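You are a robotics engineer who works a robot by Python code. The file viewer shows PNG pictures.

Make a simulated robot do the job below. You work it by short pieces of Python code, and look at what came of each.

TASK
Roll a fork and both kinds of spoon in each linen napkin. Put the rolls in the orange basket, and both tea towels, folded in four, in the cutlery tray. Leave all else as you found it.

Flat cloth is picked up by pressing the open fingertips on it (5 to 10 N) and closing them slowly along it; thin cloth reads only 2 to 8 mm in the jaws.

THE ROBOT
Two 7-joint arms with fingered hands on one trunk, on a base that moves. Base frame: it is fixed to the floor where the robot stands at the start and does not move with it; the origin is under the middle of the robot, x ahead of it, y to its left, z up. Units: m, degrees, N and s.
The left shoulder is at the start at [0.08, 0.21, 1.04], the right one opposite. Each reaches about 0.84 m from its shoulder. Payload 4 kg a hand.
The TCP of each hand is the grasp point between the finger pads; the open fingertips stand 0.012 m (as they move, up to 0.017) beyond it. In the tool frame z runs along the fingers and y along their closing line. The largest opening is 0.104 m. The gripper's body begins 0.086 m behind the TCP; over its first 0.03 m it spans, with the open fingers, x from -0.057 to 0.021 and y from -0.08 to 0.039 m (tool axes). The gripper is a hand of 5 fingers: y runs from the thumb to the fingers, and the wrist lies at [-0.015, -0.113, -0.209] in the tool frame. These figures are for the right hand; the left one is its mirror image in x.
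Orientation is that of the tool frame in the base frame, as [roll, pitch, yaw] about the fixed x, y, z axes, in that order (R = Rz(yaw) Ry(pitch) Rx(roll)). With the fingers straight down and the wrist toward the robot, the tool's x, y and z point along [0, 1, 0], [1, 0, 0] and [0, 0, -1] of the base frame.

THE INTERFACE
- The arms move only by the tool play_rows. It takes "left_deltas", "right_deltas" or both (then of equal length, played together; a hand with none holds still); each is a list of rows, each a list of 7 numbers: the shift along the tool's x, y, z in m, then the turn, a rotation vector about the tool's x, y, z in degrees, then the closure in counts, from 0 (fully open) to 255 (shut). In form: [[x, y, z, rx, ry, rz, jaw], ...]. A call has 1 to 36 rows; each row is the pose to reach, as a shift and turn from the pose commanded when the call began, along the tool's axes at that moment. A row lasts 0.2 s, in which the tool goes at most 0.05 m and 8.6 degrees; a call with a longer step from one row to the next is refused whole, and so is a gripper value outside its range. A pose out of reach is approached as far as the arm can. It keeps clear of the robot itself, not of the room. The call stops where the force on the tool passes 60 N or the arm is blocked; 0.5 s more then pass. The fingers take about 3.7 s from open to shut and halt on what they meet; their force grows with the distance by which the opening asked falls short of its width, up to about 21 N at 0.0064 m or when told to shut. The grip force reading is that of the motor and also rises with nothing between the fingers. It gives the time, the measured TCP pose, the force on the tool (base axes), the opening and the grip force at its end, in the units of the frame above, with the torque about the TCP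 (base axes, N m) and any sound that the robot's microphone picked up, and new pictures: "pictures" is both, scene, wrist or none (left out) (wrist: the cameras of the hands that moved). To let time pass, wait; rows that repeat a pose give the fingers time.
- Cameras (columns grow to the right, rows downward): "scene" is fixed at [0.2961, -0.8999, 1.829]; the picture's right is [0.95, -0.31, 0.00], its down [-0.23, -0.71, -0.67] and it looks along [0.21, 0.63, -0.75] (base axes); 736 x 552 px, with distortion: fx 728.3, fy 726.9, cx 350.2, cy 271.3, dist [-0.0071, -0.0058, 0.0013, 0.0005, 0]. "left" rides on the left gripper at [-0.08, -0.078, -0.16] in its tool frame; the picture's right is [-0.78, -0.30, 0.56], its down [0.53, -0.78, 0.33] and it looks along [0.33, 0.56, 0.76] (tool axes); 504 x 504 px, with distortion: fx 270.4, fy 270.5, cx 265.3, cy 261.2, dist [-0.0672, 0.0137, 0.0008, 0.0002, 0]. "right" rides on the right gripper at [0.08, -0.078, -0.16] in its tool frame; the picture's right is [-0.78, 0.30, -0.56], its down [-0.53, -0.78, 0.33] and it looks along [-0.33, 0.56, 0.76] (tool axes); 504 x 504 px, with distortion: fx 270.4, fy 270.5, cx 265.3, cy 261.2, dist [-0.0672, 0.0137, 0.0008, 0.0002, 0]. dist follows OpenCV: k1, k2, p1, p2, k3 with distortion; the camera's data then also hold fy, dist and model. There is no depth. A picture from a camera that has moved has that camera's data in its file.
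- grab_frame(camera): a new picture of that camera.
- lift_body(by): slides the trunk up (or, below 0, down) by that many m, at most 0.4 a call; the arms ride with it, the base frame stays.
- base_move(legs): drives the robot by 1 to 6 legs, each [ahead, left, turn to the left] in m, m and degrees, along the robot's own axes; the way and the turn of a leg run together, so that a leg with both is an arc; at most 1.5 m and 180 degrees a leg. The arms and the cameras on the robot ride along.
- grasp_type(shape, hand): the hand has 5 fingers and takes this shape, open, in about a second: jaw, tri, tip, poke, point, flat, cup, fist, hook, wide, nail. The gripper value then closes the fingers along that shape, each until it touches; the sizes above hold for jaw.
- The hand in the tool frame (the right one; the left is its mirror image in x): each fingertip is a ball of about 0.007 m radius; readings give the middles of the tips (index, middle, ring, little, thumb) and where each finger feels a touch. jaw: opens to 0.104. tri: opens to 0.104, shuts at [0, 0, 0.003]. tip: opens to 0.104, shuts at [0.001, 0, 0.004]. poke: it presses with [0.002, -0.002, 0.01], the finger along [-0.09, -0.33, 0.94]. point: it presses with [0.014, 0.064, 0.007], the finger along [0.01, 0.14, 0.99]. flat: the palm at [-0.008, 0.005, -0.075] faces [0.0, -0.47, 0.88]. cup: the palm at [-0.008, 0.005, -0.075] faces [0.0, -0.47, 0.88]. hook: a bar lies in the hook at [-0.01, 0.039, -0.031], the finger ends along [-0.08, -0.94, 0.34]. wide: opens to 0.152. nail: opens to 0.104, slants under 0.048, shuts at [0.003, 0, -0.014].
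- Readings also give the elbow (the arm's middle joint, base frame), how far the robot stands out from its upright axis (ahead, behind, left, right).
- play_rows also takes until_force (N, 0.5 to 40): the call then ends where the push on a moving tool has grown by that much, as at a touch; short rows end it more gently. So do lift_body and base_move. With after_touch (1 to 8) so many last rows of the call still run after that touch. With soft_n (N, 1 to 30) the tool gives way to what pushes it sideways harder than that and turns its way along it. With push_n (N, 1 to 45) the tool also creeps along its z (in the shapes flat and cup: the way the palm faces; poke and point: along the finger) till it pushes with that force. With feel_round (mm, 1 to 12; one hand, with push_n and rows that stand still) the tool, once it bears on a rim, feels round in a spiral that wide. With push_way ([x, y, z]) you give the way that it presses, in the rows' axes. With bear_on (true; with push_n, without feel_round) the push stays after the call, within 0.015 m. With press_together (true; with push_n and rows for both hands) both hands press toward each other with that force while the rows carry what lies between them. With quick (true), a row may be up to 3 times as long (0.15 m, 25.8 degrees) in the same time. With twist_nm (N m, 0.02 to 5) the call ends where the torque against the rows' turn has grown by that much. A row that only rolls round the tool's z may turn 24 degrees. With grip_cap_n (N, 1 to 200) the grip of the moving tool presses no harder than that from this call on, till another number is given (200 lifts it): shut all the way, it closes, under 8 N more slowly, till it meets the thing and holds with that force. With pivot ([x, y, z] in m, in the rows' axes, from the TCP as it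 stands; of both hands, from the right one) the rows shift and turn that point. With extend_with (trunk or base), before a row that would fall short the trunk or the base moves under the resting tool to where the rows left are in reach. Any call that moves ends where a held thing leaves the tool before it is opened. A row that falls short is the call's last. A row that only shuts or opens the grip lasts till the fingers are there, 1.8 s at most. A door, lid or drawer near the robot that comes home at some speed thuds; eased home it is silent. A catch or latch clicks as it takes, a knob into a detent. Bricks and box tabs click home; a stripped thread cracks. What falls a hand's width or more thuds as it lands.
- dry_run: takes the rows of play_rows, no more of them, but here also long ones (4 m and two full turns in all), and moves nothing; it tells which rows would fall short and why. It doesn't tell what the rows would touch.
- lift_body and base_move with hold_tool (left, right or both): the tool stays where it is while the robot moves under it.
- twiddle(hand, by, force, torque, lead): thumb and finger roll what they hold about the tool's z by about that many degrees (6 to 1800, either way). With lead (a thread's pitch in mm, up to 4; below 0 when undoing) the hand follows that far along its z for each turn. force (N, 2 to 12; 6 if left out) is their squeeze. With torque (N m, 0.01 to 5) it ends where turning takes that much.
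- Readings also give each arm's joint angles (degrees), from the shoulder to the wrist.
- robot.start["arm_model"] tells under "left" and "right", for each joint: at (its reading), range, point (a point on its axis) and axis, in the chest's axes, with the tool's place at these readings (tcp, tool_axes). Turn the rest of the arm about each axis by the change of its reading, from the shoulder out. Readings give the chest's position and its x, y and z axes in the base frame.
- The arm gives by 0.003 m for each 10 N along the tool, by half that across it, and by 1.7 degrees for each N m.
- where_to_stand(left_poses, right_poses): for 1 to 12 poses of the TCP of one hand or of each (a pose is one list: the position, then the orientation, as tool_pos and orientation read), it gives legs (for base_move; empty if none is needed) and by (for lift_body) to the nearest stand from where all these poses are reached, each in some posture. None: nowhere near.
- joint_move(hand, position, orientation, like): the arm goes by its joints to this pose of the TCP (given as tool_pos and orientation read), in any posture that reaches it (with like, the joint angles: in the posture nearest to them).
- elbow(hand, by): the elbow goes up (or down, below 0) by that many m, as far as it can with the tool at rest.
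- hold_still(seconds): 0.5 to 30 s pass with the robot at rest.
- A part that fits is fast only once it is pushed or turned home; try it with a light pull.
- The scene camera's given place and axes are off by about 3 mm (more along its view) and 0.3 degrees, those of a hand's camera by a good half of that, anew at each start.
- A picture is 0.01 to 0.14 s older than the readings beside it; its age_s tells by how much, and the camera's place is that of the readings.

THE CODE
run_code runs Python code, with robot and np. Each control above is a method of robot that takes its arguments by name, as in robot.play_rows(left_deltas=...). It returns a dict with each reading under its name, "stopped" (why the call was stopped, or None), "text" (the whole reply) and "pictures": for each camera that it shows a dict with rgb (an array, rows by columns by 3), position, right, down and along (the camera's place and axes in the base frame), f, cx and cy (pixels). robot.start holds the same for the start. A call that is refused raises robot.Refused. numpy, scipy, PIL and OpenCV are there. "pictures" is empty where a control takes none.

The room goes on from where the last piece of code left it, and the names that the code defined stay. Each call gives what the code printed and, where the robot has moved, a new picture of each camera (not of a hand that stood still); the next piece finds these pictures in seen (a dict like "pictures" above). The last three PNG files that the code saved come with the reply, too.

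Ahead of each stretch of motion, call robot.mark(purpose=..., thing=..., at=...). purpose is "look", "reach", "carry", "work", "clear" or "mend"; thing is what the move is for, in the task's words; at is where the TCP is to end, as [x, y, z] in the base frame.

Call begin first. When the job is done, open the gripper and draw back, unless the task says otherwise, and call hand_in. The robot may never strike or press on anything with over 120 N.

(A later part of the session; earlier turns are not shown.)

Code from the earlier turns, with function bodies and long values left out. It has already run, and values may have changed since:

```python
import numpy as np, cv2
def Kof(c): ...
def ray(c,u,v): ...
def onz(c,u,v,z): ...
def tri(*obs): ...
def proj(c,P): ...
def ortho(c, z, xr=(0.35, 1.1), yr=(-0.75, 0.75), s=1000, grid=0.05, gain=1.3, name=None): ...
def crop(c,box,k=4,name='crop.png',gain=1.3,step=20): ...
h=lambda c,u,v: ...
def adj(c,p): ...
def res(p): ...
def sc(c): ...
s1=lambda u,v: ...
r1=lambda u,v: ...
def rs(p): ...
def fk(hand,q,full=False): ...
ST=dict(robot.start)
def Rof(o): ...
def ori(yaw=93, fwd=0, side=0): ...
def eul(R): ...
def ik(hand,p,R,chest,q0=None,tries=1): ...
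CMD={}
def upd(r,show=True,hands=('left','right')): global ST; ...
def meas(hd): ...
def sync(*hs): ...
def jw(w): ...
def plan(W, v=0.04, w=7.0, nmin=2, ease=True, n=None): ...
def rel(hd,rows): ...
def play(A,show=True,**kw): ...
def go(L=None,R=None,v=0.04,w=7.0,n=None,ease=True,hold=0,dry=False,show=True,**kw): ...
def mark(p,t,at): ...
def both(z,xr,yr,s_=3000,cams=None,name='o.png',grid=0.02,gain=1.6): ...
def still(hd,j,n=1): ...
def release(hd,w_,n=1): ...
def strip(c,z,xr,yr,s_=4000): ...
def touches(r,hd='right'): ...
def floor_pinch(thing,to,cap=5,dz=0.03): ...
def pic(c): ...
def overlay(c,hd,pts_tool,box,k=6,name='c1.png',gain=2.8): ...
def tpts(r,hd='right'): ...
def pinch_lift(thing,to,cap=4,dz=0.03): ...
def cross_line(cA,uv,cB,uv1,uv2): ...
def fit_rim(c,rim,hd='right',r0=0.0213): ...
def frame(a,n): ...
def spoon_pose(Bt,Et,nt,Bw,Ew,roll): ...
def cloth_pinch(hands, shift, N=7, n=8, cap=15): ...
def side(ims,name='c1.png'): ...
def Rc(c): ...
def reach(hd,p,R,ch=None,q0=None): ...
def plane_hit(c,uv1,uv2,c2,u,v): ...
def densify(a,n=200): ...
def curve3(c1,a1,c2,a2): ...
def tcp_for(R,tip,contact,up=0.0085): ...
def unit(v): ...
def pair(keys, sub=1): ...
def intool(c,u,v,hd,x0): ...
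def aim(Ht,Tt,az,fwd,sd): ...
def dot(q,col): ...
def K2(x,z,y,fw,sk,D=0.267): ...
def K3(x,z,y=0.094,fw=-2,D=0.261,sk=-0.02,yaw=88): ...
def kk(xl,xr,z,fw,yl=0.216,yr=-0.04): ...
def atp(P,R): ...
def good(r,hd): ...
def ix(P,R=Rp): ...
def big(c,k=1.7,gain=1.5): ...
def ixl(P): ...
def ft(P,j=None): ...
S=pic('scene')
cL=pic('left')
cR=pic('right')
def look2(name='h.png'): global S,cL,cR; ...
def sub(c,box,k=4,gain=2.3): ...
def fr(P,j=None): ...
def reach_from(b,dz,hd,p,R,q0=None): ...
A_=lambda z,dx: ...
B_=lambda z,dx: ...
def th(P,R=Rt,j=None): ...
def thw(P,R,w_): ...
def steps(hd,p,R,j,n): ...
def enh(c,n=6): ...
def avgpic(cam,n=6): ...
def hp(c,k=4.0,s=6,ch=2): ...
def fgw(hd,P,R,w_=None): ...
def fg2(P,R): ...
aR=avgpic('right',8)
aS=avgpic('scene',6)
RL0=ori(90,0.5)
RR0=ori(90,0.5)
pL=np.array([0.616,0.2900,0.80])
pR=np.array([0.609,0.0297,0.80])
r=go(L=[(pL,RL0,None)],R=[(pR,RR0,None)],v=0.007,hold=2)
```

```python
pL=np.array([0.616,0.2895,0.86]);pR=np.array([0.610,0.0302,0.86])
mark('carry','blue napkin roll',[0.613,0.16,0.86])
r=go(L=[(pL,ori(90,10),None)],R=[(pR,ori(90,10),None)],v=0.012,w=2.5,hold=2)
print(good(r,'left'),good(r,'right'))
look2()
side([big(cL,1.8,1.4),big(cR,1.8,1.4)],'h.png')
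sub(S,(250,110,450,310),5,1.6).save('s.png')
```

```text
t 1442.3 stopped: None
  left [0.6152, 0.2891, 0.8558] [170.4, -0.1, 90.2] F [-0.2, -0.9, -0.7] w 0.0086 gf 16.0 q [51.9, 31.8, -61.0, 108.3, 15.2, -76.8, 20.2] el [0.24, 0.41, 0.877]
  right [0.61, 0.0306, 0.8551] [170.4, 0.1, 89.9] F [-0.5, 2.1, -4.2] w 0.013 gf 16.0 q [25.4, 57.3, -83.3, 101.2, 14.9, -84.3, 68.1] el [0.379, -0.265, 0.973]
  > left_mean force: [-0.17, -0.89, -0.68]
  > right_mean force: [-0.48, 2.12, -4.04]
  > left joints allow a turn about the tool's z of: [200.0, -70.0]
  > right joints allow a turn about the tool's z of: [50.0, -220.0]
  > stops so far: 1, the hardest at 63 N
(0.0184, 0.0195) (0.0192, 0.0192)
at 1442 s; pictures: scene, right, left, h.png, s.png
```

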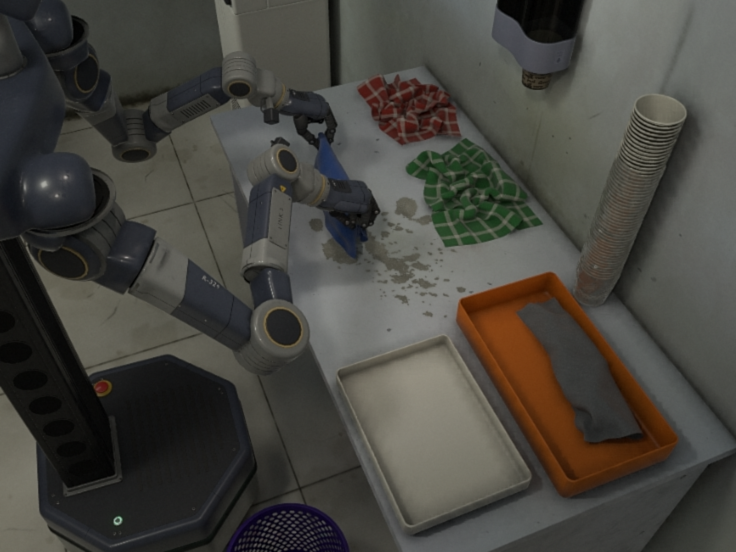

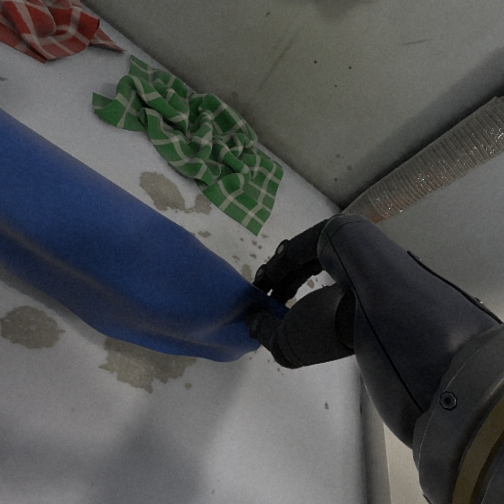

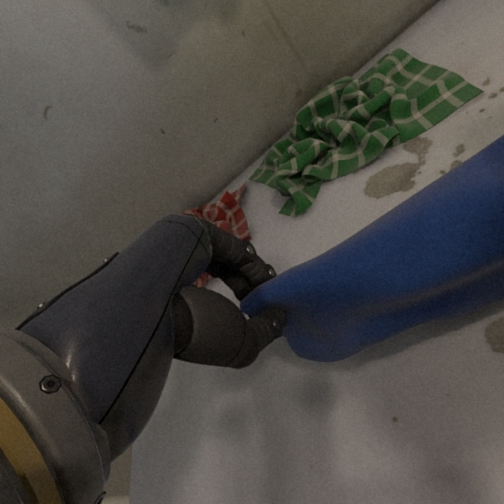

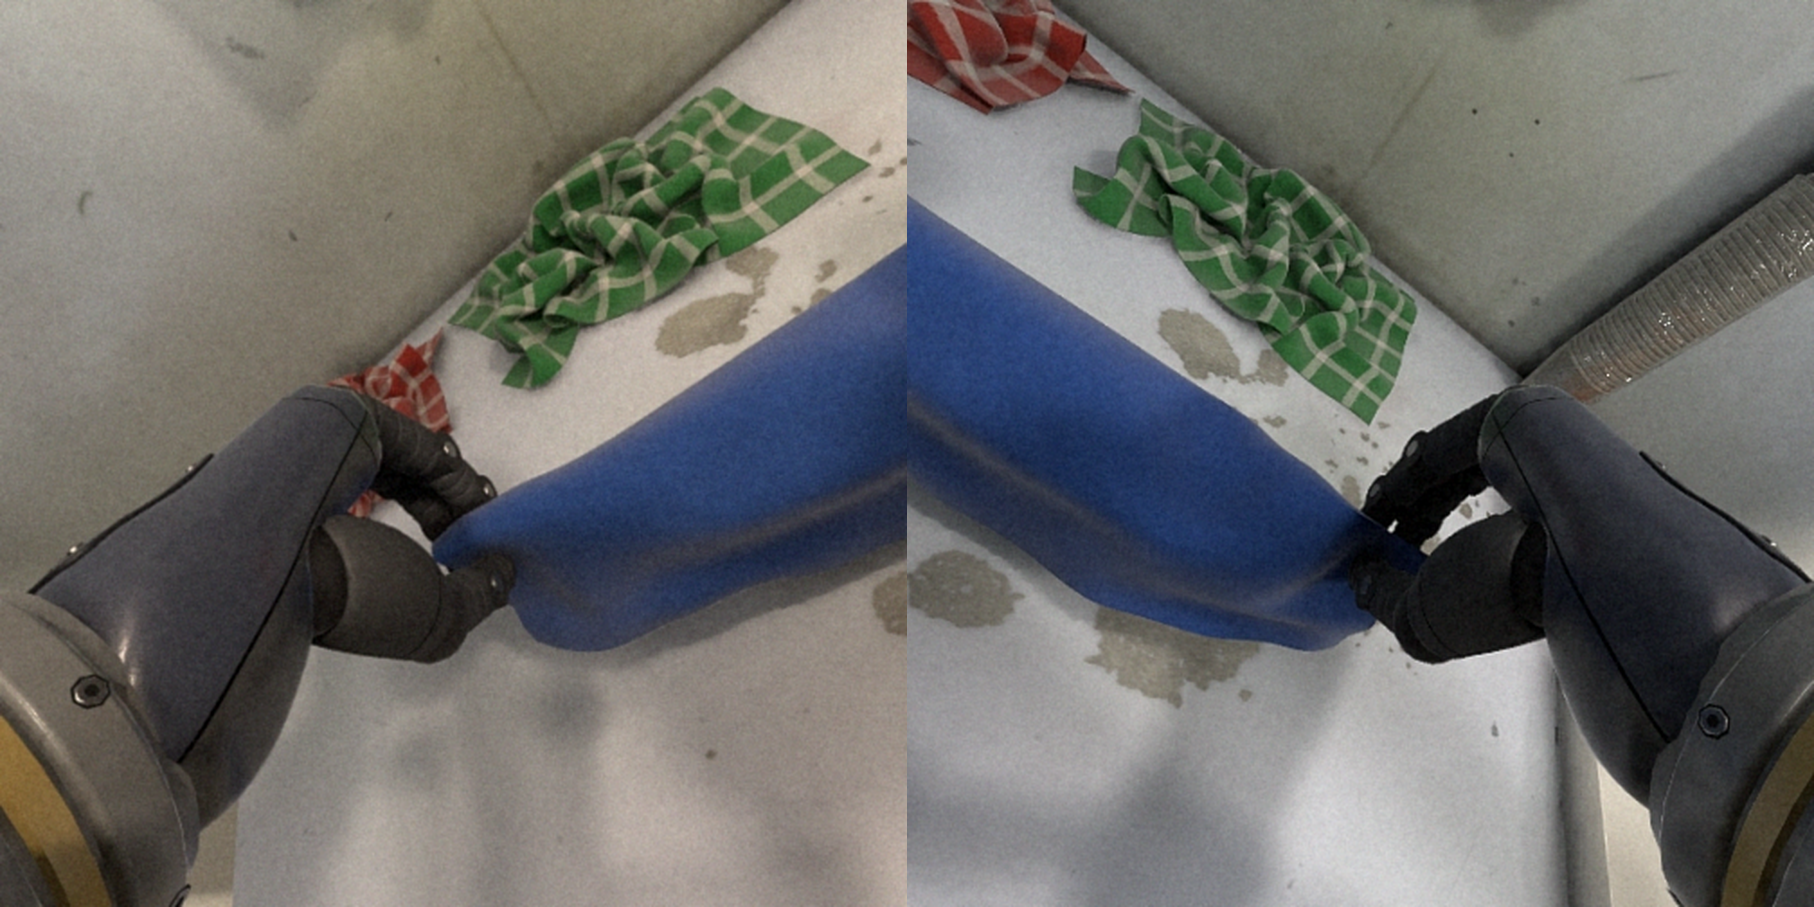

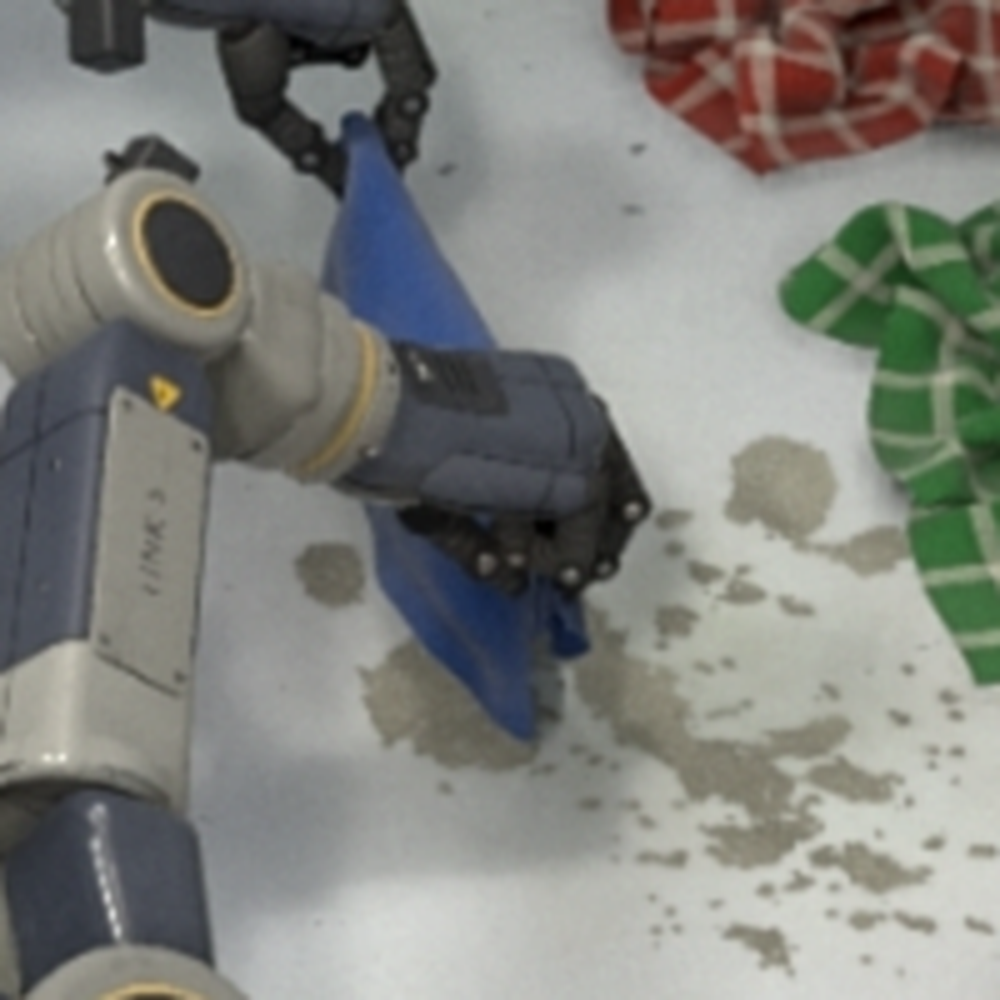

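```python
for z in (0.75,0.76,0.77,0.78,0.79):print(z,onz(S,355,258,z))
print(ST.keys())
print({k:v for k,v in r.items() if 'base' in k or 'chest' in k})
```

```text
0.75 [0.61089735 0.0402247  0.75      ]
0.76 [0.60799067 0.03149981 0.76      ]
0.77 [0.60508399 0.02277492 0.77      ]
0.78 [0.60217731 0.01405003 0.78      ]
0.79 [0.59927063 0.00532514 0.79      ]
dict_keys(['stopped', 'text', 't', 'left_tool_pos', 'left_orientation', 'left_contact_force', 'left_mean force', 'left_moment', 'left_grip_width', 'left_grip_force', 'left_shape', 'left_fingertips', 'left_joint angles', 'left_elbow', 'right_tool_pos', 'right_orientation', 'right_contact_force', 'right_mean force', 'right_moment', 'right_grip_width', 'right_grip_force', 'right_shape', 'right_fingertips', 'right_joint angles', 'right_elbow', "left joints allow a turn about the tool's z of", "right joints allow a turn about the tool's z of", 'trunk travel left (down, up)', 'robot x, y, heading', 'stands out', 'chest position', 'chest axes', 'stops so far', 'pictures'])
{'chest position': [0.0839, 0.0714, 1.137], 'chest axes': [[1.0, -0.0005, -0.0027], [0.0005, 1.0, -0.0004], [0.0027, 0.0004, 1.0]]}
at 1442 s; pictures: none, as the robot has not moved
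```

```python
print(ST['robot x, y, heading'],ST['trunk travel left (down, up)'])
b=(0.275,0.114,-18)
for bb in [(0.275,0.114,-18),(0.275,0.08,-18),(0.275,0.05,-20)]:
  print(bb, 'bin dist',np.hypot(bb[0]-0.34,bb[1]+0.32))
  for dz in (0,-0.09):
    for (x,z,f) in [(0.83,0.925,22),(0.83,0.85,15),(0.80,0.785,10),(0.80,0.785,0)]:
        print(dz,x,z,f,[reach_from(bb,dz,'left',[x,-0.211,z],ori(yw,f)) for yw in (70,80)],[reach_from(bb,dz,'right',[x,-0.471,z],ori(yw,f)) for yw in (76,86)])
```

```text
[0.0811, 0.0713, -0.1] [-0.513, 0.327]
(0.275, 0.114, -18) bin dist 0.4388405177282517
0 0.83 0.925 22 [([-20, 60, -48, 62, -8, -75, 60], np.float64(0.0), 40, [0.41, 0.21, 0.98]), ([-27, 62, -41, 54, -17, -80, 66], np.float64(0.0), 35, [0.4, 0.18, 0.98])] [([52, 66, -61, 62, 59, -43, -5], np.float64(0.0), 55, [0.32, -0.36, 1.01]), ([50, 66, -55, 55, 74, -47, -29], np.float64(0.0), 53, [0.32, -0.35, 1.0])]
0 0.83 0.85 15 [([-20, 58, -50, 53, -3, -69, 62], np.float64(0.0), 46, [0.4, 0.21, 0.97]), ([-26, 61, -46, 46, -9, -75, 70], np.float64(0.0), 40, [0.4, 0.18, 0.98])] [([47, 63, -63, 52, 61, -41, -10], np.float64(0.0), 50, [0.33, -0.34, 1.0]), ([45, 64, -56, 45, 74, -46, -33], np.float64(0.0), 43, [0.34, -0.34, 1.0])]
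0 0.8 0.785 10 [([-23, 54, -50, 49, -3, -66, 65], np.float64(0.0), 47, [0.39, 0.21, 0.95]), ([-29, 57, -47, 42, -7, -72, 74], np.float64(0.0), 40, [0.38, 0.18, 0.96])] [([49, 59, -65, 50, 61, -41, -13], np.float64(0.0), 48, [0.31, -0.34, 0.98]), ([47, 59, -59, 43, 73, -45, -36], np.float64(0.0), 41, [0.32, -0.33, 0.98])]
0 0.8 0.785 0 [([-24, 61, -51, 41, 12, -68, 58], np.float64(0.0), 39, [0.4, 0.19, 0.98]), ([-28, 63, -49, 35, 8, -72, 68], np.float64(0.0), 33, [0.4, 0.17, 0.99])] [([42, 64, -62, 40, 61, -50, -14], np.float64(0.0), 38, [0.35, -0.33, 1.0]), ([40, 65, -59, 34, 70, -53, -32], np.float64(0.0), 32, [0.36, -0.32, 1.0])]
-0.09 0.83 0.925 22 [([-19, 71, -48, 63, 0, -83, 55], np.float64(0.0), 32, [0.43, 0.2, 1.03]), ([-27, 71, -40, 55, -12, -88, 59], np.float64(0.0), 27, [0.42, 0.17, 1.03])] [([49, 74, -53, 63, 60, -53, -3], np.float64(0.0), 50, [0.33, -0.36, 1.04]), ([48, 74, -49, 56, 72, -56, -23], np.float64(0.0), 50, [0.34, -0.36, 1.04])]
-0.09 0.83 0.85 15 [([-19, 68, -51, 57, 5, -78, 57], np.float64(0.0), 37, [0.42, 0.21, 1.01]), ([-25, 69, -46, 51, -4, -84, 64], np.float64(0.0), 31, [0.42, 0.18, 1.02])] [([47, 71, -58, 57, 60, -52, -5], np.float64(0.0), 53, [0.34, -0.35, 1.03]), ([46, 71, -54, 50, 71, -55, -25], np.float64(0.0), 48, [0.34, -0.35, 1.03])]
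-0.09 0.8 0.785 10 [([-20, 62, -52, 57, 5, -77, 61], np.float64(0.0), 38, [0.41, 0.21, 0.99]), ([-26, 63, -47, 51, -2, -83, 68], np.float64(0.0), 32, [0.4, 0.18, 0.99])] [([51, 66, -62, 58, 59, -52, -7], np.float64(0.0), 56, [0.32, -0.36, 1.01]), ([49, 66, -58, 52, 71, -54, -26], np.float64(0.0), 50, [0.33, -0.35, 1.01])]
-0.09 0.8 0.785 0 [([-21, 70, -55, 48, 20, -79, 57], np.float64(0.0), 36, [0.43, 0.2, 1.02]), ([-25, 70, -52, 43, 15, -83, 65], np.float64(0.0), 32, [0.42, 0.18, 1.03])] [([44, 72, -61, 48, 62, -61, -8], np.float64(0.0), 46, [0.35, -0.35, 1.03]), ([43, 73, -58, 42, 69, -62, -24], np.float64(0.0), 40, [0.36, -0.34, 1.04])]
(0.275, 0.08, -18) bin dist 0.4052468383590426
0 0.83 0.925 22 [([-14, 56, -48, 71, -9, -77, 57], np.float64(0.0), 38, [0.4, 0.24, 0.96]), ([-23, 56, -39, 64, -19, -83, 62], np.float64(0.0), 32, [0.39, 0.2, 0.96])] [([52, 64, -63, 69, 52, -44, 3], np.float64(0.0), 55, [0.31, -0.36, 1.0]), ([52, 65, -59, 63, 70, -45, -19], np.float64(0.0), 55, [0.31, -0.36, 1.0])]
0 0.83 0.85 15 [([-14, 54, -51, 63, -4, -72, 59], np.float64(0.0), 43, [0.39, 0.24, 0.95]), ([-21, 55, -45, 57, -11, -78, 67], np.float64(0.0), 37, [0.39, 0.21, 0.95])] [([48, 61, -65, 60, 53, -43, -1], np.float64(0.0), 58, [0.32, -0.34, 0.99]), ([48, 62, -61, 54, 69, -45, -23], np.float64(0.0), 52, [0.32, -0.34, 0.99])]
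0 0.8 0.785 10 [([-16, 49, -51, 59, -4, -69, 62], np.float64(0.0), 46, [0.38, 0.24, 0.93]), ([-22, 51, -47, 54, -9, -75, 71], np.float64(0.0), 40, [0.37, 0.21, 0.94])] [([50, 56, -67, 58, 53, -42, -4], np.float64(0.0), 56, [0.3, -0.34, 0.96]), ([49, 57, -64, 53, 68, -44, -26], np.float64(0.0), 51, [0.31, -0.34, 0.97])]
0 0.8 0.785 0 [([-16, 57, -54, 52, 12, -72, 58], np.float64(0.0), 43, [0.4, 0.23, 0.96]), ([-21, 58, -51, 48, 7, -76, 67], np.float64(0.0), 39, [0.4, 0.21, 0.97])] [([44, 62, -65, 49, 56, -52, -5], np.float64(0.0), 47, [0.34, -0.33, 0.99]), ([43, 63, -63, 45, 66, -53, -23], np.float64(0.0), 43, [0.34, -0.33, 0.99])]
-0.09 0.83 0.925 22 [([-13, 69, -50, 72, 2, -86, 55], np.float64(0.0), 29, [0.43, 0.24, 1.02]), ([-23, 67, -39, 65, -12, -91, 56], np.float64(0.0), 24, [0.42, 0.19, 1.01])] [([50, 72, -56, 70, 55, -55, 4], np.float64(0.0), 52, [0.33, -0.36, 1.04]), ([50, 73, -52, 64, 69, -56, -14], np.float64(0.0), 51, [0.33, -0.36, 1.04])]
-0.09 0.83 0.85 15 [([-12, 65, -53, 67, 6, -82, 57], np.float64(0.0), 33, [0.43, 0.24, 1.0]), ([-19, 65, -46, 61, -4, -87, 62], np.float64(0.0), 28, [0.42, 0.21, 1.0])] [([48, 69, -60, 64, 55, -54, 2], np.float64(0.0), 55, [0.33, -0.36, 1.02]), ([48, 70, -57, 59, 68, -54, -16], np.float64(0.0), 54, [0.34, -0.35, 1.02])]
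-0.09 0.8 0.785 10 [([-14, 59, -54, 66, 5, -81, 59], np.float64(0.0), 34, [0.41, 0.24, 0.97]), ([-20, 59, -48, 61, -3, -86, 66], np.float64(0.0), 29, [0.4, 0.21, 0.97])] [([52, 64, -64, 65, 54, -53, 1], np.float64(0.0), 55, [0.31, -0.36, 1.0]), ([51, 65, -62, 60, 67, -54, -17], np.float64(0.0), 56, [0.32, -0.36, 1.0])]
-0.09 0.8 0.785 0 [([-13, 68, -60, 58, 23, -82, 59], np.float64(0.0), 33, [0.43, 0.24, 1.01]), ([-17, 68, -57, 54, 19, -87, 67], np.float64(0.0), 28, [0.43, 0.22, 1.02])] [([45, 70, -64, 56, 59, -62, -1], np.float64(0.0), 53, [0.34, -0.35, 1.03]), ([45, 71, -62, 51, 67, -63, -16], np.float64(0.0), 49, [0.35, -0.35, 1.03])]
(0.275, 0.05, -20) bin dist 0.3756660751252367
0 0.83 0.925 22 [([-7, 51, -48, 80, -10, -80, 53], np.float64(0.0), 35, [0.39, 0.27, 0.94]), ([-18, 50, -36, 75, -23, -85, 56], np.float64(0.0), 30, [0.37, 0.22, 0.93])] [([49, 63, -64, 73, 47, -45, 10], np.float64(0.0), 58, [0.32, -0.35, 0.99]), ([49, 64, -62, 67, 65, -44, -11], np.float64(0.0), 58, [0.32, -0.35, 1.0])]
0 0.83 0.85 15 [([-6, 49, -51, 73, -6, -75, 56], np.float64(0.0), 40, [0.38, 0.27, 0.93]), ([-14, 49, -44, 68, -14, -81, 63], np.float64(0.0), 34, [0.38, 0.24, 0.93])] [([45, 60, -66, 64, 48, -44, 7], np.float64(0.0), 62, [0.33, -0.33, 0.98]), ([45, 61, -64, 59, 64, -44, -15], np.float64(0.0), 57, [0.33, -0.33, 0.99])]
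0 0.8 0.785 10 [([-8, 44, -52, 69, -6, -72, 59], np.float64(0.0), 43, [0.36, 0.27, 0.91]), ([-15, 44, -46, 65, -13, -78, 67], np.float64(0.0), 37, [0.36, 0.24, 0.91])] [([47, 55, -68, 62, 47, -43, 3], np.float64(0.0), 60, [0.31, -0.33, 0.96]), ([47, 56, -67, 57, 63, -43, -18], np.float64(0.0), 55, [0.32, -0.33, 0.97])]
0 0.8 0.785 0 [([-7, 52, -56, 63, 11, -76, 57], np.float64(0.0), 39, [0.39, 0.27, 0.94]), ([-12, 53, -53, 60, 6, -81, 66], np.float64(0.0), 34, [0.39, 0.25, 0.95])] [([41, 61, -66, 54, 52, -53, 1], np.float64(0.0), 52, [0.34, -0.32, 0.98]), ([40, 62, -65, 50, 62, -53, -16], np.float64(0.0), 48, [0.35, -0.32, 0.99])]
-0.09 0.83 0.925 22 [([-5, 67, -53, 81, 5, -89, 55], np.float64(0.0), 26, [0.43, 0.28, 1.01]), ([-18, 62, -37, 76, -15, -95, 52], np.float64(0.0), 20, [0.41, 0.22, 0.98])] [([46, 72, -57, 74, 51, -56, 11], np.float64(0.0), 52, [0.34, -0.35, 1.04]), ([47, 73, -55, 68, 65, -55, -8], np.float64(0.0), 51, [0.34, -0.35, 1.04])]
-0.09 0.83 0.85 15 [([-4, 62, -56, 77, 7, -85, 56], np.float64(0.0), 30, [0.42, 0.28, 0.99]), ([-12, 60, -46, 72, -5, -91, 60], np.float64(0.0), 24, [0.41, 0.24, 0.98])] [([45, 69, -62, 68, 51, -54, 9], np.float64(0.0), 55, [0.35, -0.34, 1.02]), ([45, 69, -60, 63, 65, -54, -10], np.float64(0.0), 55, [0.35, -0.35, 1.02])]
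-0.09 0.8 0.785 10 [([-6, 54, -55, 76, 4, -84, 58], np.float64(0.0), 31, [0.4, 0.28, 0.95]), ([-14, 53, -47, 72, -5, -90, 63], np.float64(0.0), 25, [0.39, 0.24, 0.95])] [([48, 63, -66, 69, 50, -54, 7], np.float64(0.0), 59, [0.32, -0.35, 0.99]), ([48, 64, -64, 65, 63, -53, -11], np.float64(0.0), 59, [0.32, -0.35, 1.0])]
-0.09 0.8 0.785 0 [([-3, 67, -66, 69, 26, -84, 61], np.float64(0.0), 31, [0.43, 0.29, 1.01]), ([-7, 67, -64, 65, 22, -90, 70], np.float64(0.0), 25, [0.43, 0.27, 1.01])] [([42, 69, -66, 60, 57, -63, 5], np.float64(0.0), 52, [0.35, -0.34, 1.03]), ([42, 70, -64, 56, 65, -62, -10], np.float64(0.0), 53, [0.36, -0.34, 1.03])]
at 1442 s; pictures: none, as the robot has not moved
```

```python
mark('carry','blue napkin roll',[0.80,0.03,0.93])
r=go(L=[([0.616,0.2895,0.932],ori(90,20),None)],R=[([0.610,0.0302,0.932],ori(90,20),None)],v=0.016,w=3,show=False)
print(good(r,'left'),good(r,'right'))
r=robot.base_move(legs=[[0.190,0.076,-18]]);upd(r,True);sync()
print(ST['robot x, y, heading'],good(r,'left'),good(r,'right'))
look2()
side([big(cL,1.8,1.4),big(cR,1.8,1.4)],'h.png')
```

```text
(0.0184, 0.0195) (0.0192, 0.0192)
t 1446.4 stopped: None
  left [0.8574, 0.1514, 0.9264] [160.5, 0.1, 71.8] F [-2.0, 1.2, -0.6] w 0.0086 gf 15.8 q [52.4, 34.6, -58.7, 116.7, 14.8, -77.2, 22.3] el [0.547, 0.392, 0.885]
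  right [0.7699, -0.0917, 0.9266] [160.5, 0.5, 71.5] F [-1.7, 0.9, -2.2] w 0.0121 gf 15.9 q [24.5, 62.0, -81.0, 109.0, 10.3, -90.1, 69.7] el [0.468, -0.305, 0.994]
  > stops so far: 1, the hardest at 63 N
[0.2773, 0.1136, -18.3] (0.0184, 0.0194) (0.0191, 0.0191)
at 1447 s; pictures: scene, right, left, h.png
```

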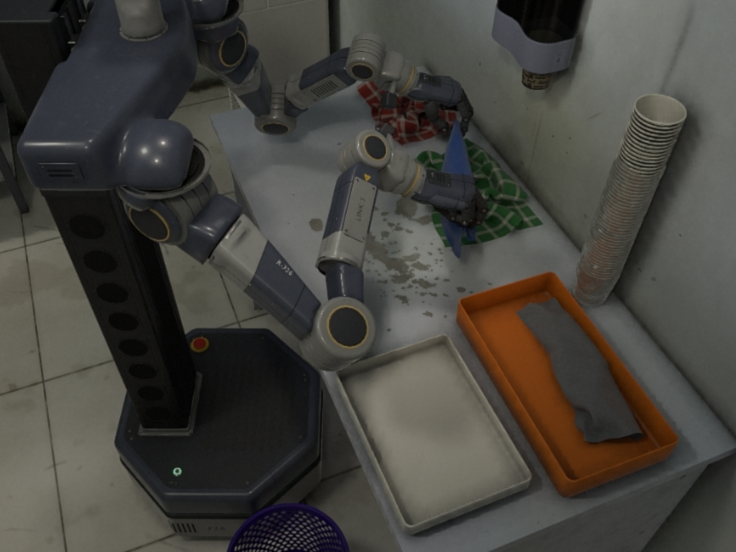

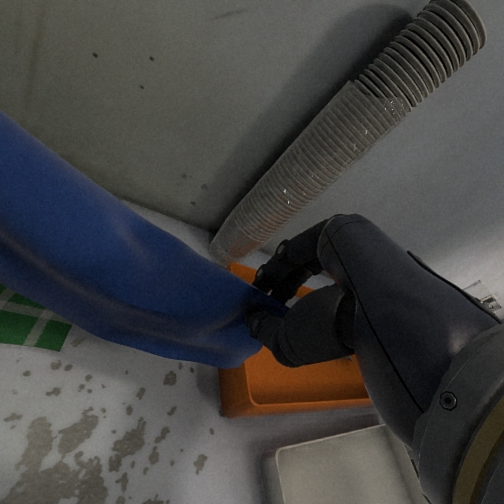

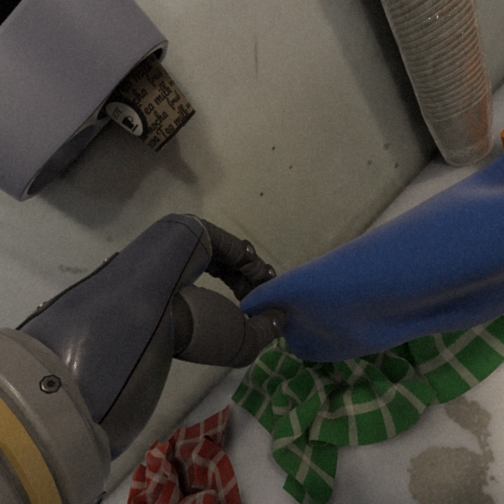

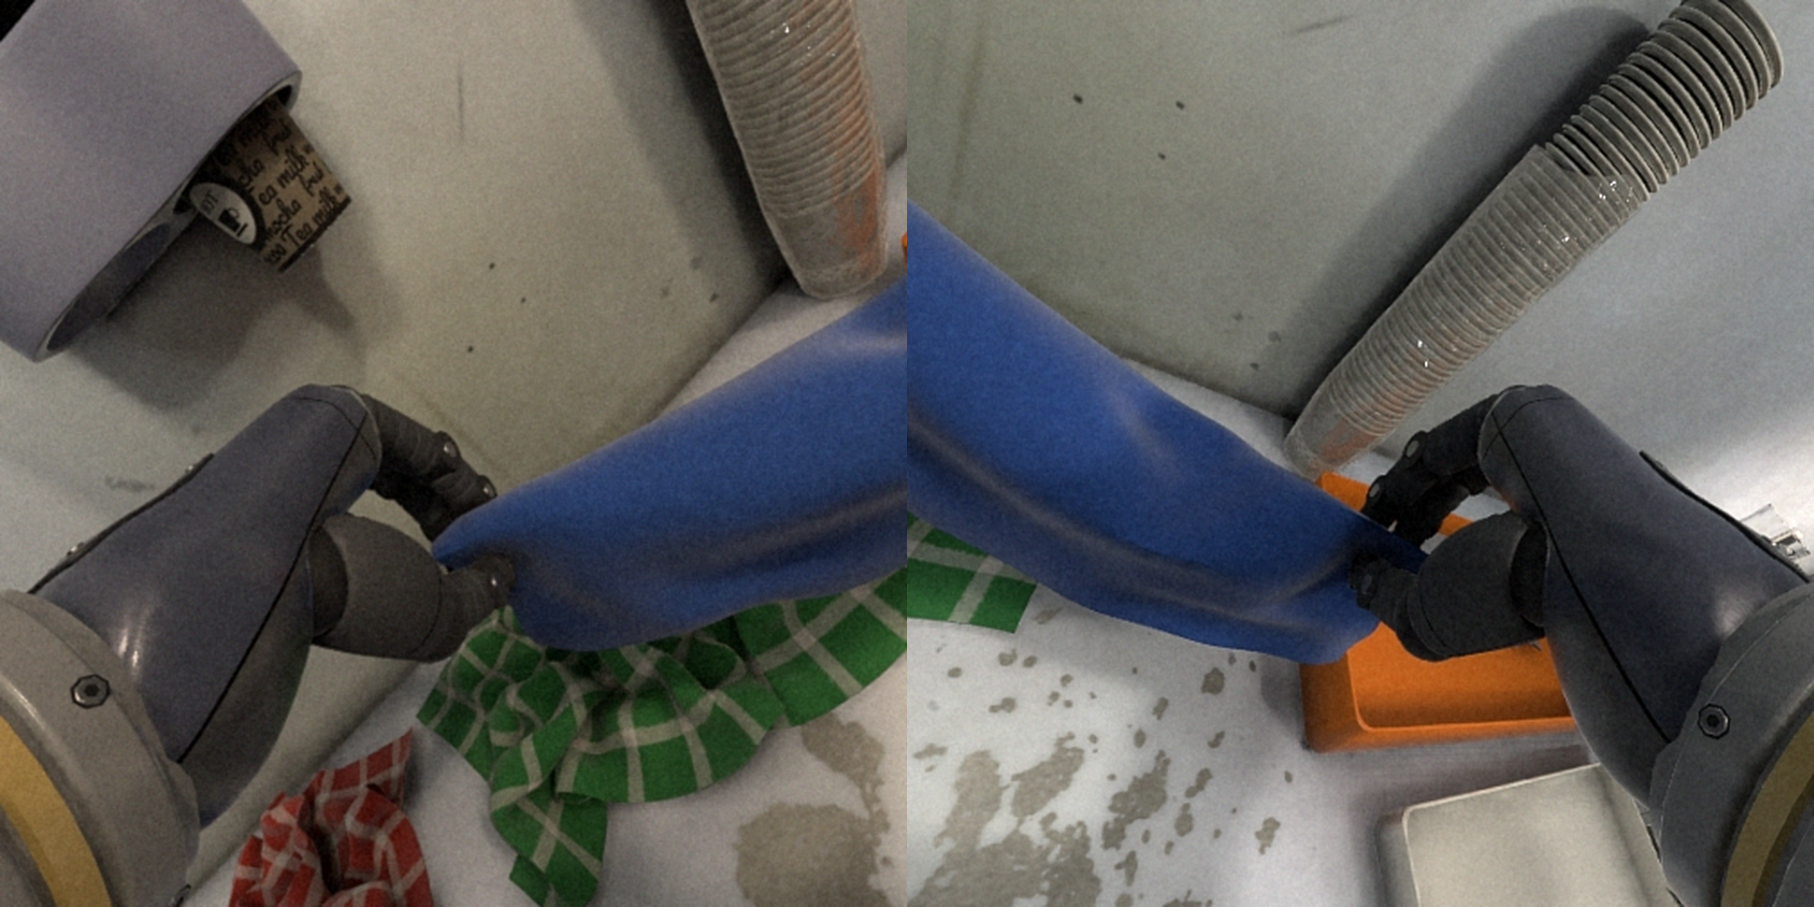

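```python
def pair(m,ang,sep,z):
    d=np.array([np.cos(np.radians(ang)),np.sin(np.radians(ang)),0]);c=np.array([m[0],m[1],z])
    return c+d*sep/2,c-d*sep/2
L_=[];R_=[]
for t in (0.25,0.5,0.75,1.0):
    m=np.array([0.8137,0.030])*(1-t)+np.array([0.832,-0.348])*t
    a,b_=pair(m,70.2+(92-70.2)*t,0.2585,0.930)
    L_.append((a,ori(71.8+(79-71.8)*t,20-4*t),None));R_.append((b_,ori(71.5+(84-71.5)*t,20-4*t),None))
d=go(L=L_,R=R_,v=0.028,dry=True)
```

```text
16 rows; every row is in reach
left fingertips at the last pose, as now bent (base frame): [[0.839, -0.229, 0.93], [0.838, -0.212, 0.93], [0.81, -0.19, 0.993], [0.81, -0.178, 0.996], [0.822, -0.221, 0.928]]
right fingertips at the last pose, as now bent (base frame): [[0.85, -0.47, 0.931], [0.846, -0.487, 0.931], [0.81, -0.499, 0.991], [0.808, -0.511, 0.996], [0.831, -0.474, 0.928]]
at 1447 s; pictures: scene
```

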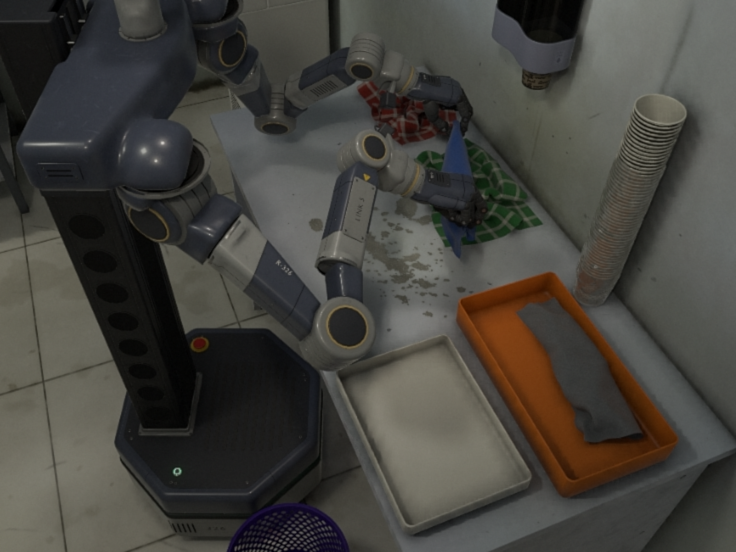

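```python
mark('carry','blue napkin roll',[0.832,-0.348,0.93])
r=go(L=L_,R=R_,v=0.022,hold=2)
print(good(r,'left'),good(r,'right'))
look2()
side([big(cL,1.8,1.4),big(cR,1.8,1.4)],'h.png')
sub(S,(420,220,700,500),4,1.6).save('s.png')
```

```text
t 1451.9 stopped: None
  left [0.8261, -0.2185, 0.9306] [163.7, -0.1, 78.7] F [-1.6, -0.3, -0.2] w 0.0086 gf 15.7 q [-22.5, 68.5, -52.8, 54.0, -0.2, -83.9, 67.7] el [0.64, 0.119, 1.017]
  right [0.8358, -0.4762, 0.9297] [163.9, -0.3, 84.1] F [-0.5, 1.0, -2.4] w 0.0121 gf 15.5 q [49.1, 75.2, -67.6, 51.6, 80.9, -46.3, -20.4] el [0.381, -0.384, 1.054]
  > left_mean force: [-1.52, 0.14, -0.12]
  > right_mean force: [-0.97, 1.57, -2.54]
  > left joints allow a turn about the tool's z of: [120.0, -40.0]
  > right joints allow a turn about the tool's z of: [120.0, -40.0]
  > stops so far: 1, the hardest at 63 N
(0.0184, 0.0194) (0.0191, 0.0191)
at 1452 s; pictures: scene, right, left, h.png, s.png
```

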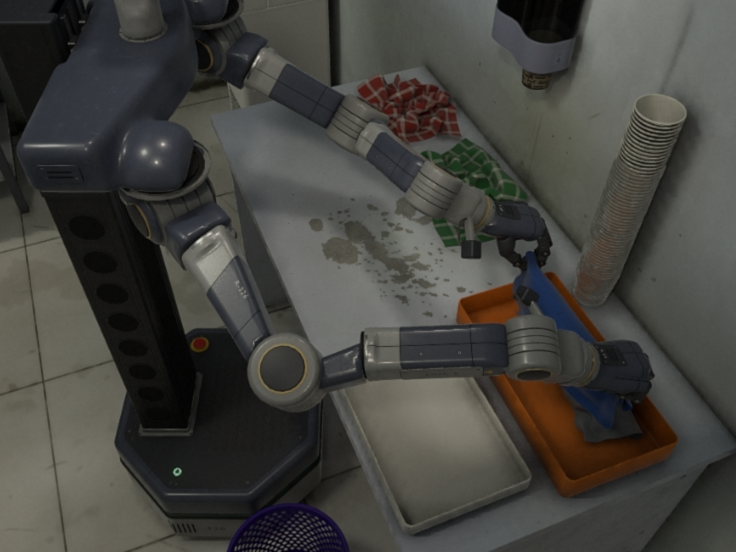

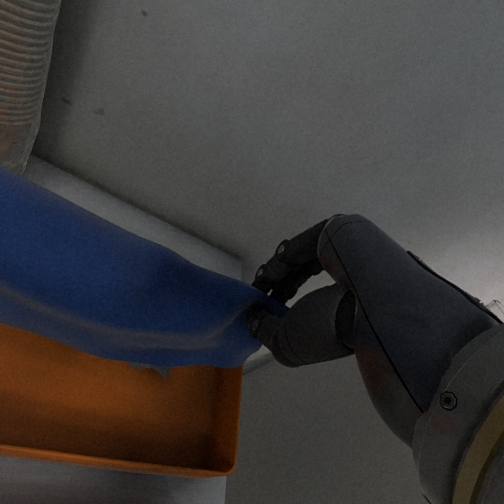

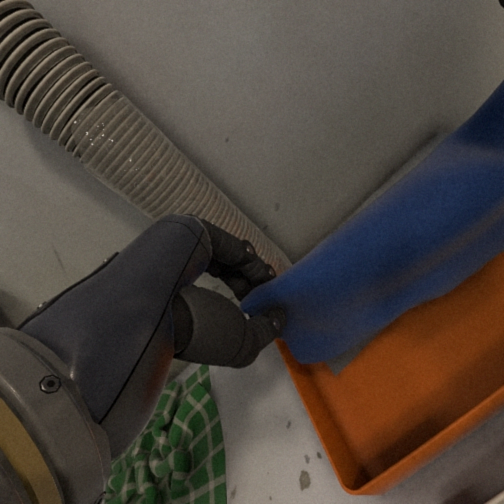

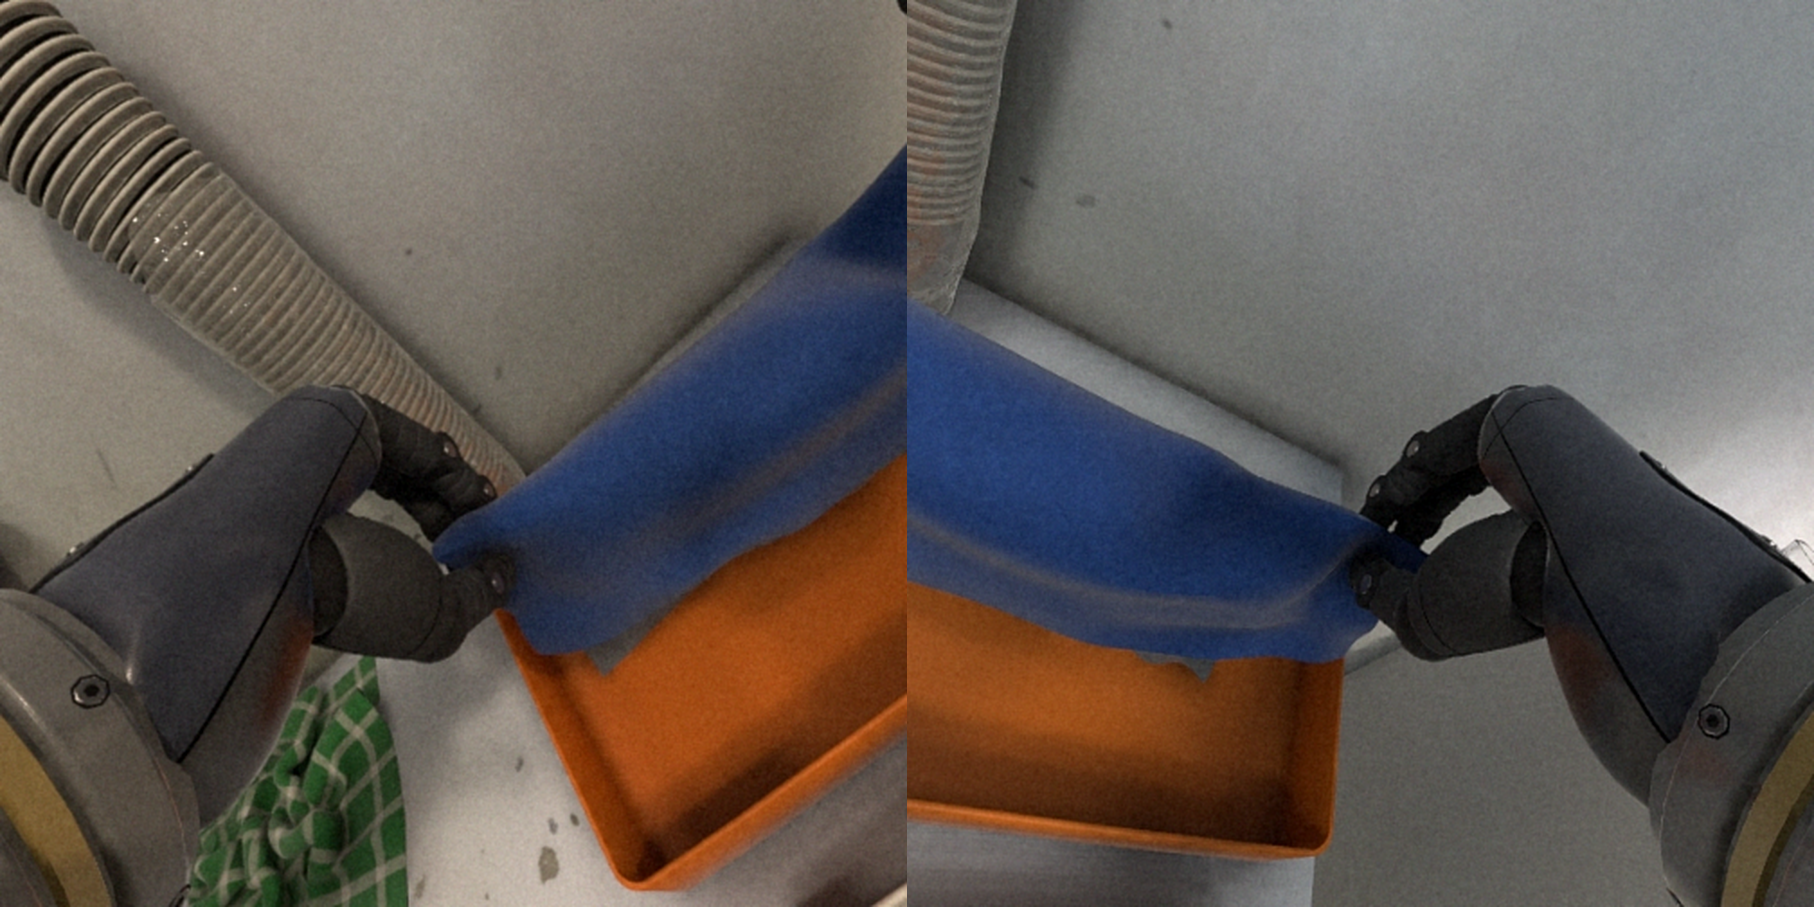

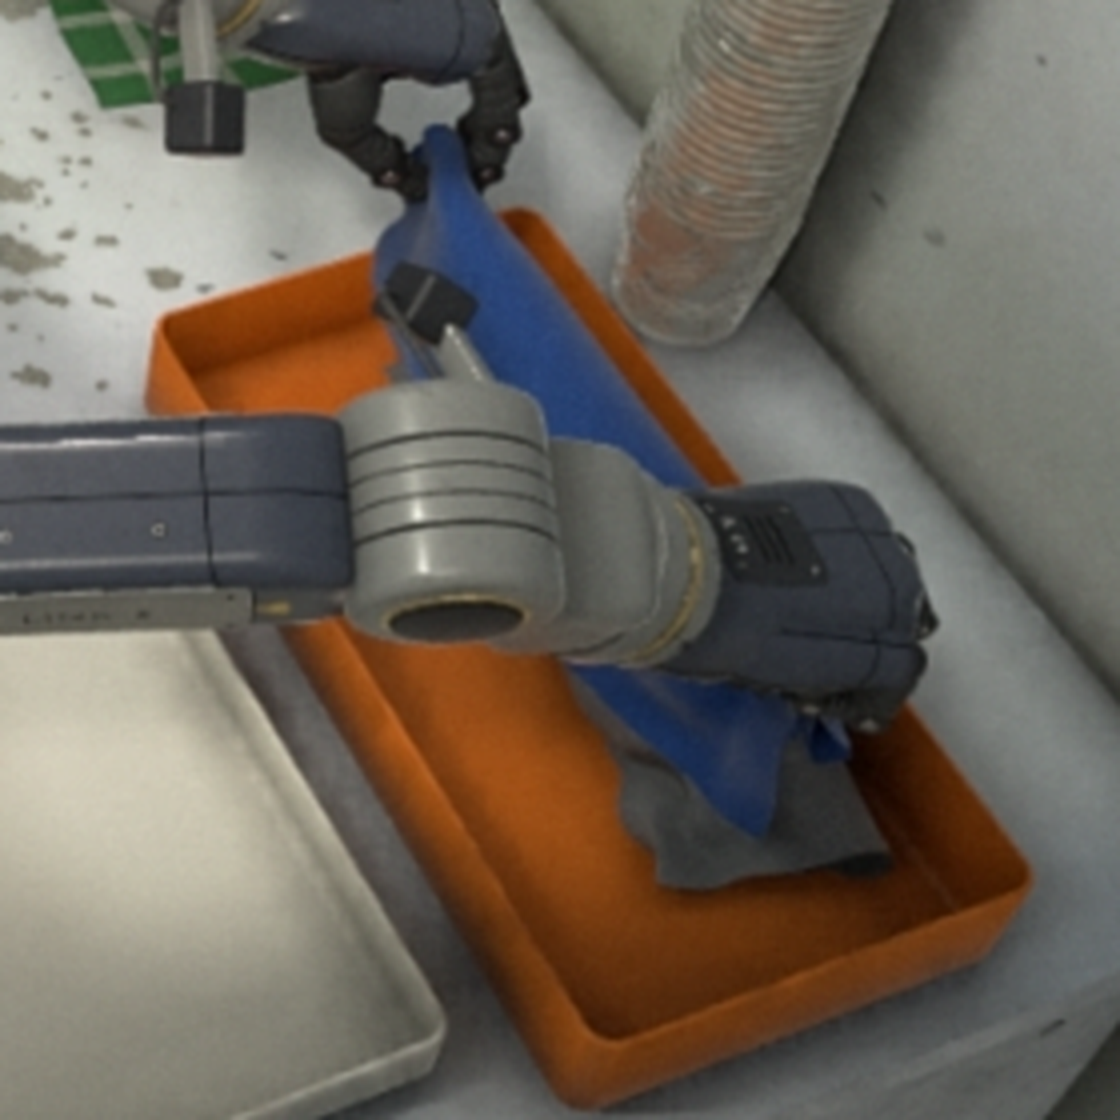

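```python
for z in (0.82,0.83,0.84,0.85,0.86):print(z,onz(S,610,429.5,z))
for uv in [(585,441),(575,420),(562,388),(517,312)]:print(onz(S,*uv,0.76))
print(onz(cL,337,375,0.76),onz(cR,163,378,0.76))
for c,uv in [(cL,(355,492)),(cR,(230,474))]:print(onz(c,*uv,0.808))
```

```text
0.82 [ 0.85236387 -0.48767824  0.82      ]
0.83 [ 0.84686148 -0.49177483  0.83      ]
0.84 [ 0.84135909 -0.49587142  0.84      ]
0.85 [ 0.83585671 -0.49996801  0.85      ]
0.86 [ 0.83035432 -0.5040646   0.86      ]
[ 0.83561311 -0.46881113  0.76      ]
[ 0.8396688  -0.42947994  0.76      ]
[ 0.84985484 -0.36737057  0.76      ]
[ 0.85209108 -0.19317193  0.76      ]
[ 0.8477939  -0.19153042  0.76      ] [ 0.83323643 -0.47263838  0.76      ]
[ 0.73786595 -0.171314    0.808     ]
[ 0.75318173 -0.541499    0.808     ]
at 1452 s; pictures: none, as the robot has not moved
```

```python
mark('carry','blue napkin roll',[0.80,-0.348,0.82])
L_=[([0.826,-0.2188,0.852],ori(80,10),None),([0.820,-0.2188,0.840],ori(80,9),None),([0.806,-0.2188,0.824],ori(80,7),None)]
R_=[([0.829,-0.4772,0.852],ori(86,10),None),([0.823,-0.4772,0.840],ori(86,9),None),([0.810,-0.4772,0.824],ori(86,7),None)]
d=go(L=L_,R=R_,v=0.012,dry=True)
if 'every row' in d['text']:
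    r=go(L=L_,R=R_,v=0.010,hold=1)
    print(good(r,'left'),good(r,'right'))
    look2()
    side([big(cL,1.8,1.5),big(cR,1.8,1.5)],'h.png')
    sub(S,(420,220,700,500),4,1.6).save('s.png')
```

```text
12 rows; every row is in reach
left fingertips at the last pose, as now bent (base frame): [[0.818, -0.229, 0.822], [0.816, -0.211, 0.822], [0.798, -0.192, 0.889], [0.798, -0.18, 0.893], [0.801, -0.221, 0.823]]
right fingertips at the last pose, as now bent (base frame): [[0.823, -0.469, 0.823], [0.82, -0.486, 0.823], [0.794, -0.501, 0.888], [0.793, -0.513, 0.893], [0.804, -0.474, 0.822]]
t 1455.2 stopped: None
  left [0.8054, -0.2189, 0.8238] [172.8, -0.2, 79.8] F [0.1, -0.4, 1.6] w 0.0086 gf 15.8 q [-26.1, 62.0, -50.5, 44.8, 1.5, -77.1, 71.0] el [0.617, 0.117, 0.986]
  right [0.8091, -0.4762, 0.8237] [172.8, -0.3, 86.0] F [-0.8, 0.7, -1.1] w 0.0121 gf 15.5 q [47.0, 68.8, -70.4, 43.9, 81.5, -46.9, -28.9] el [0.387, -0.371, 1.023]
  > left joints allow a turn about the tool's z of: [110.0, -30.0]
  > right joints allow a turn about the tool's z of: [110.0, -30.0]
  > stops so far: 1, the hardest at 63 N
(0.0184, 0.0194) (0.0191, 0.0191)
at 1455 s; pictures: scene, right, left, h.png, s.png
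```

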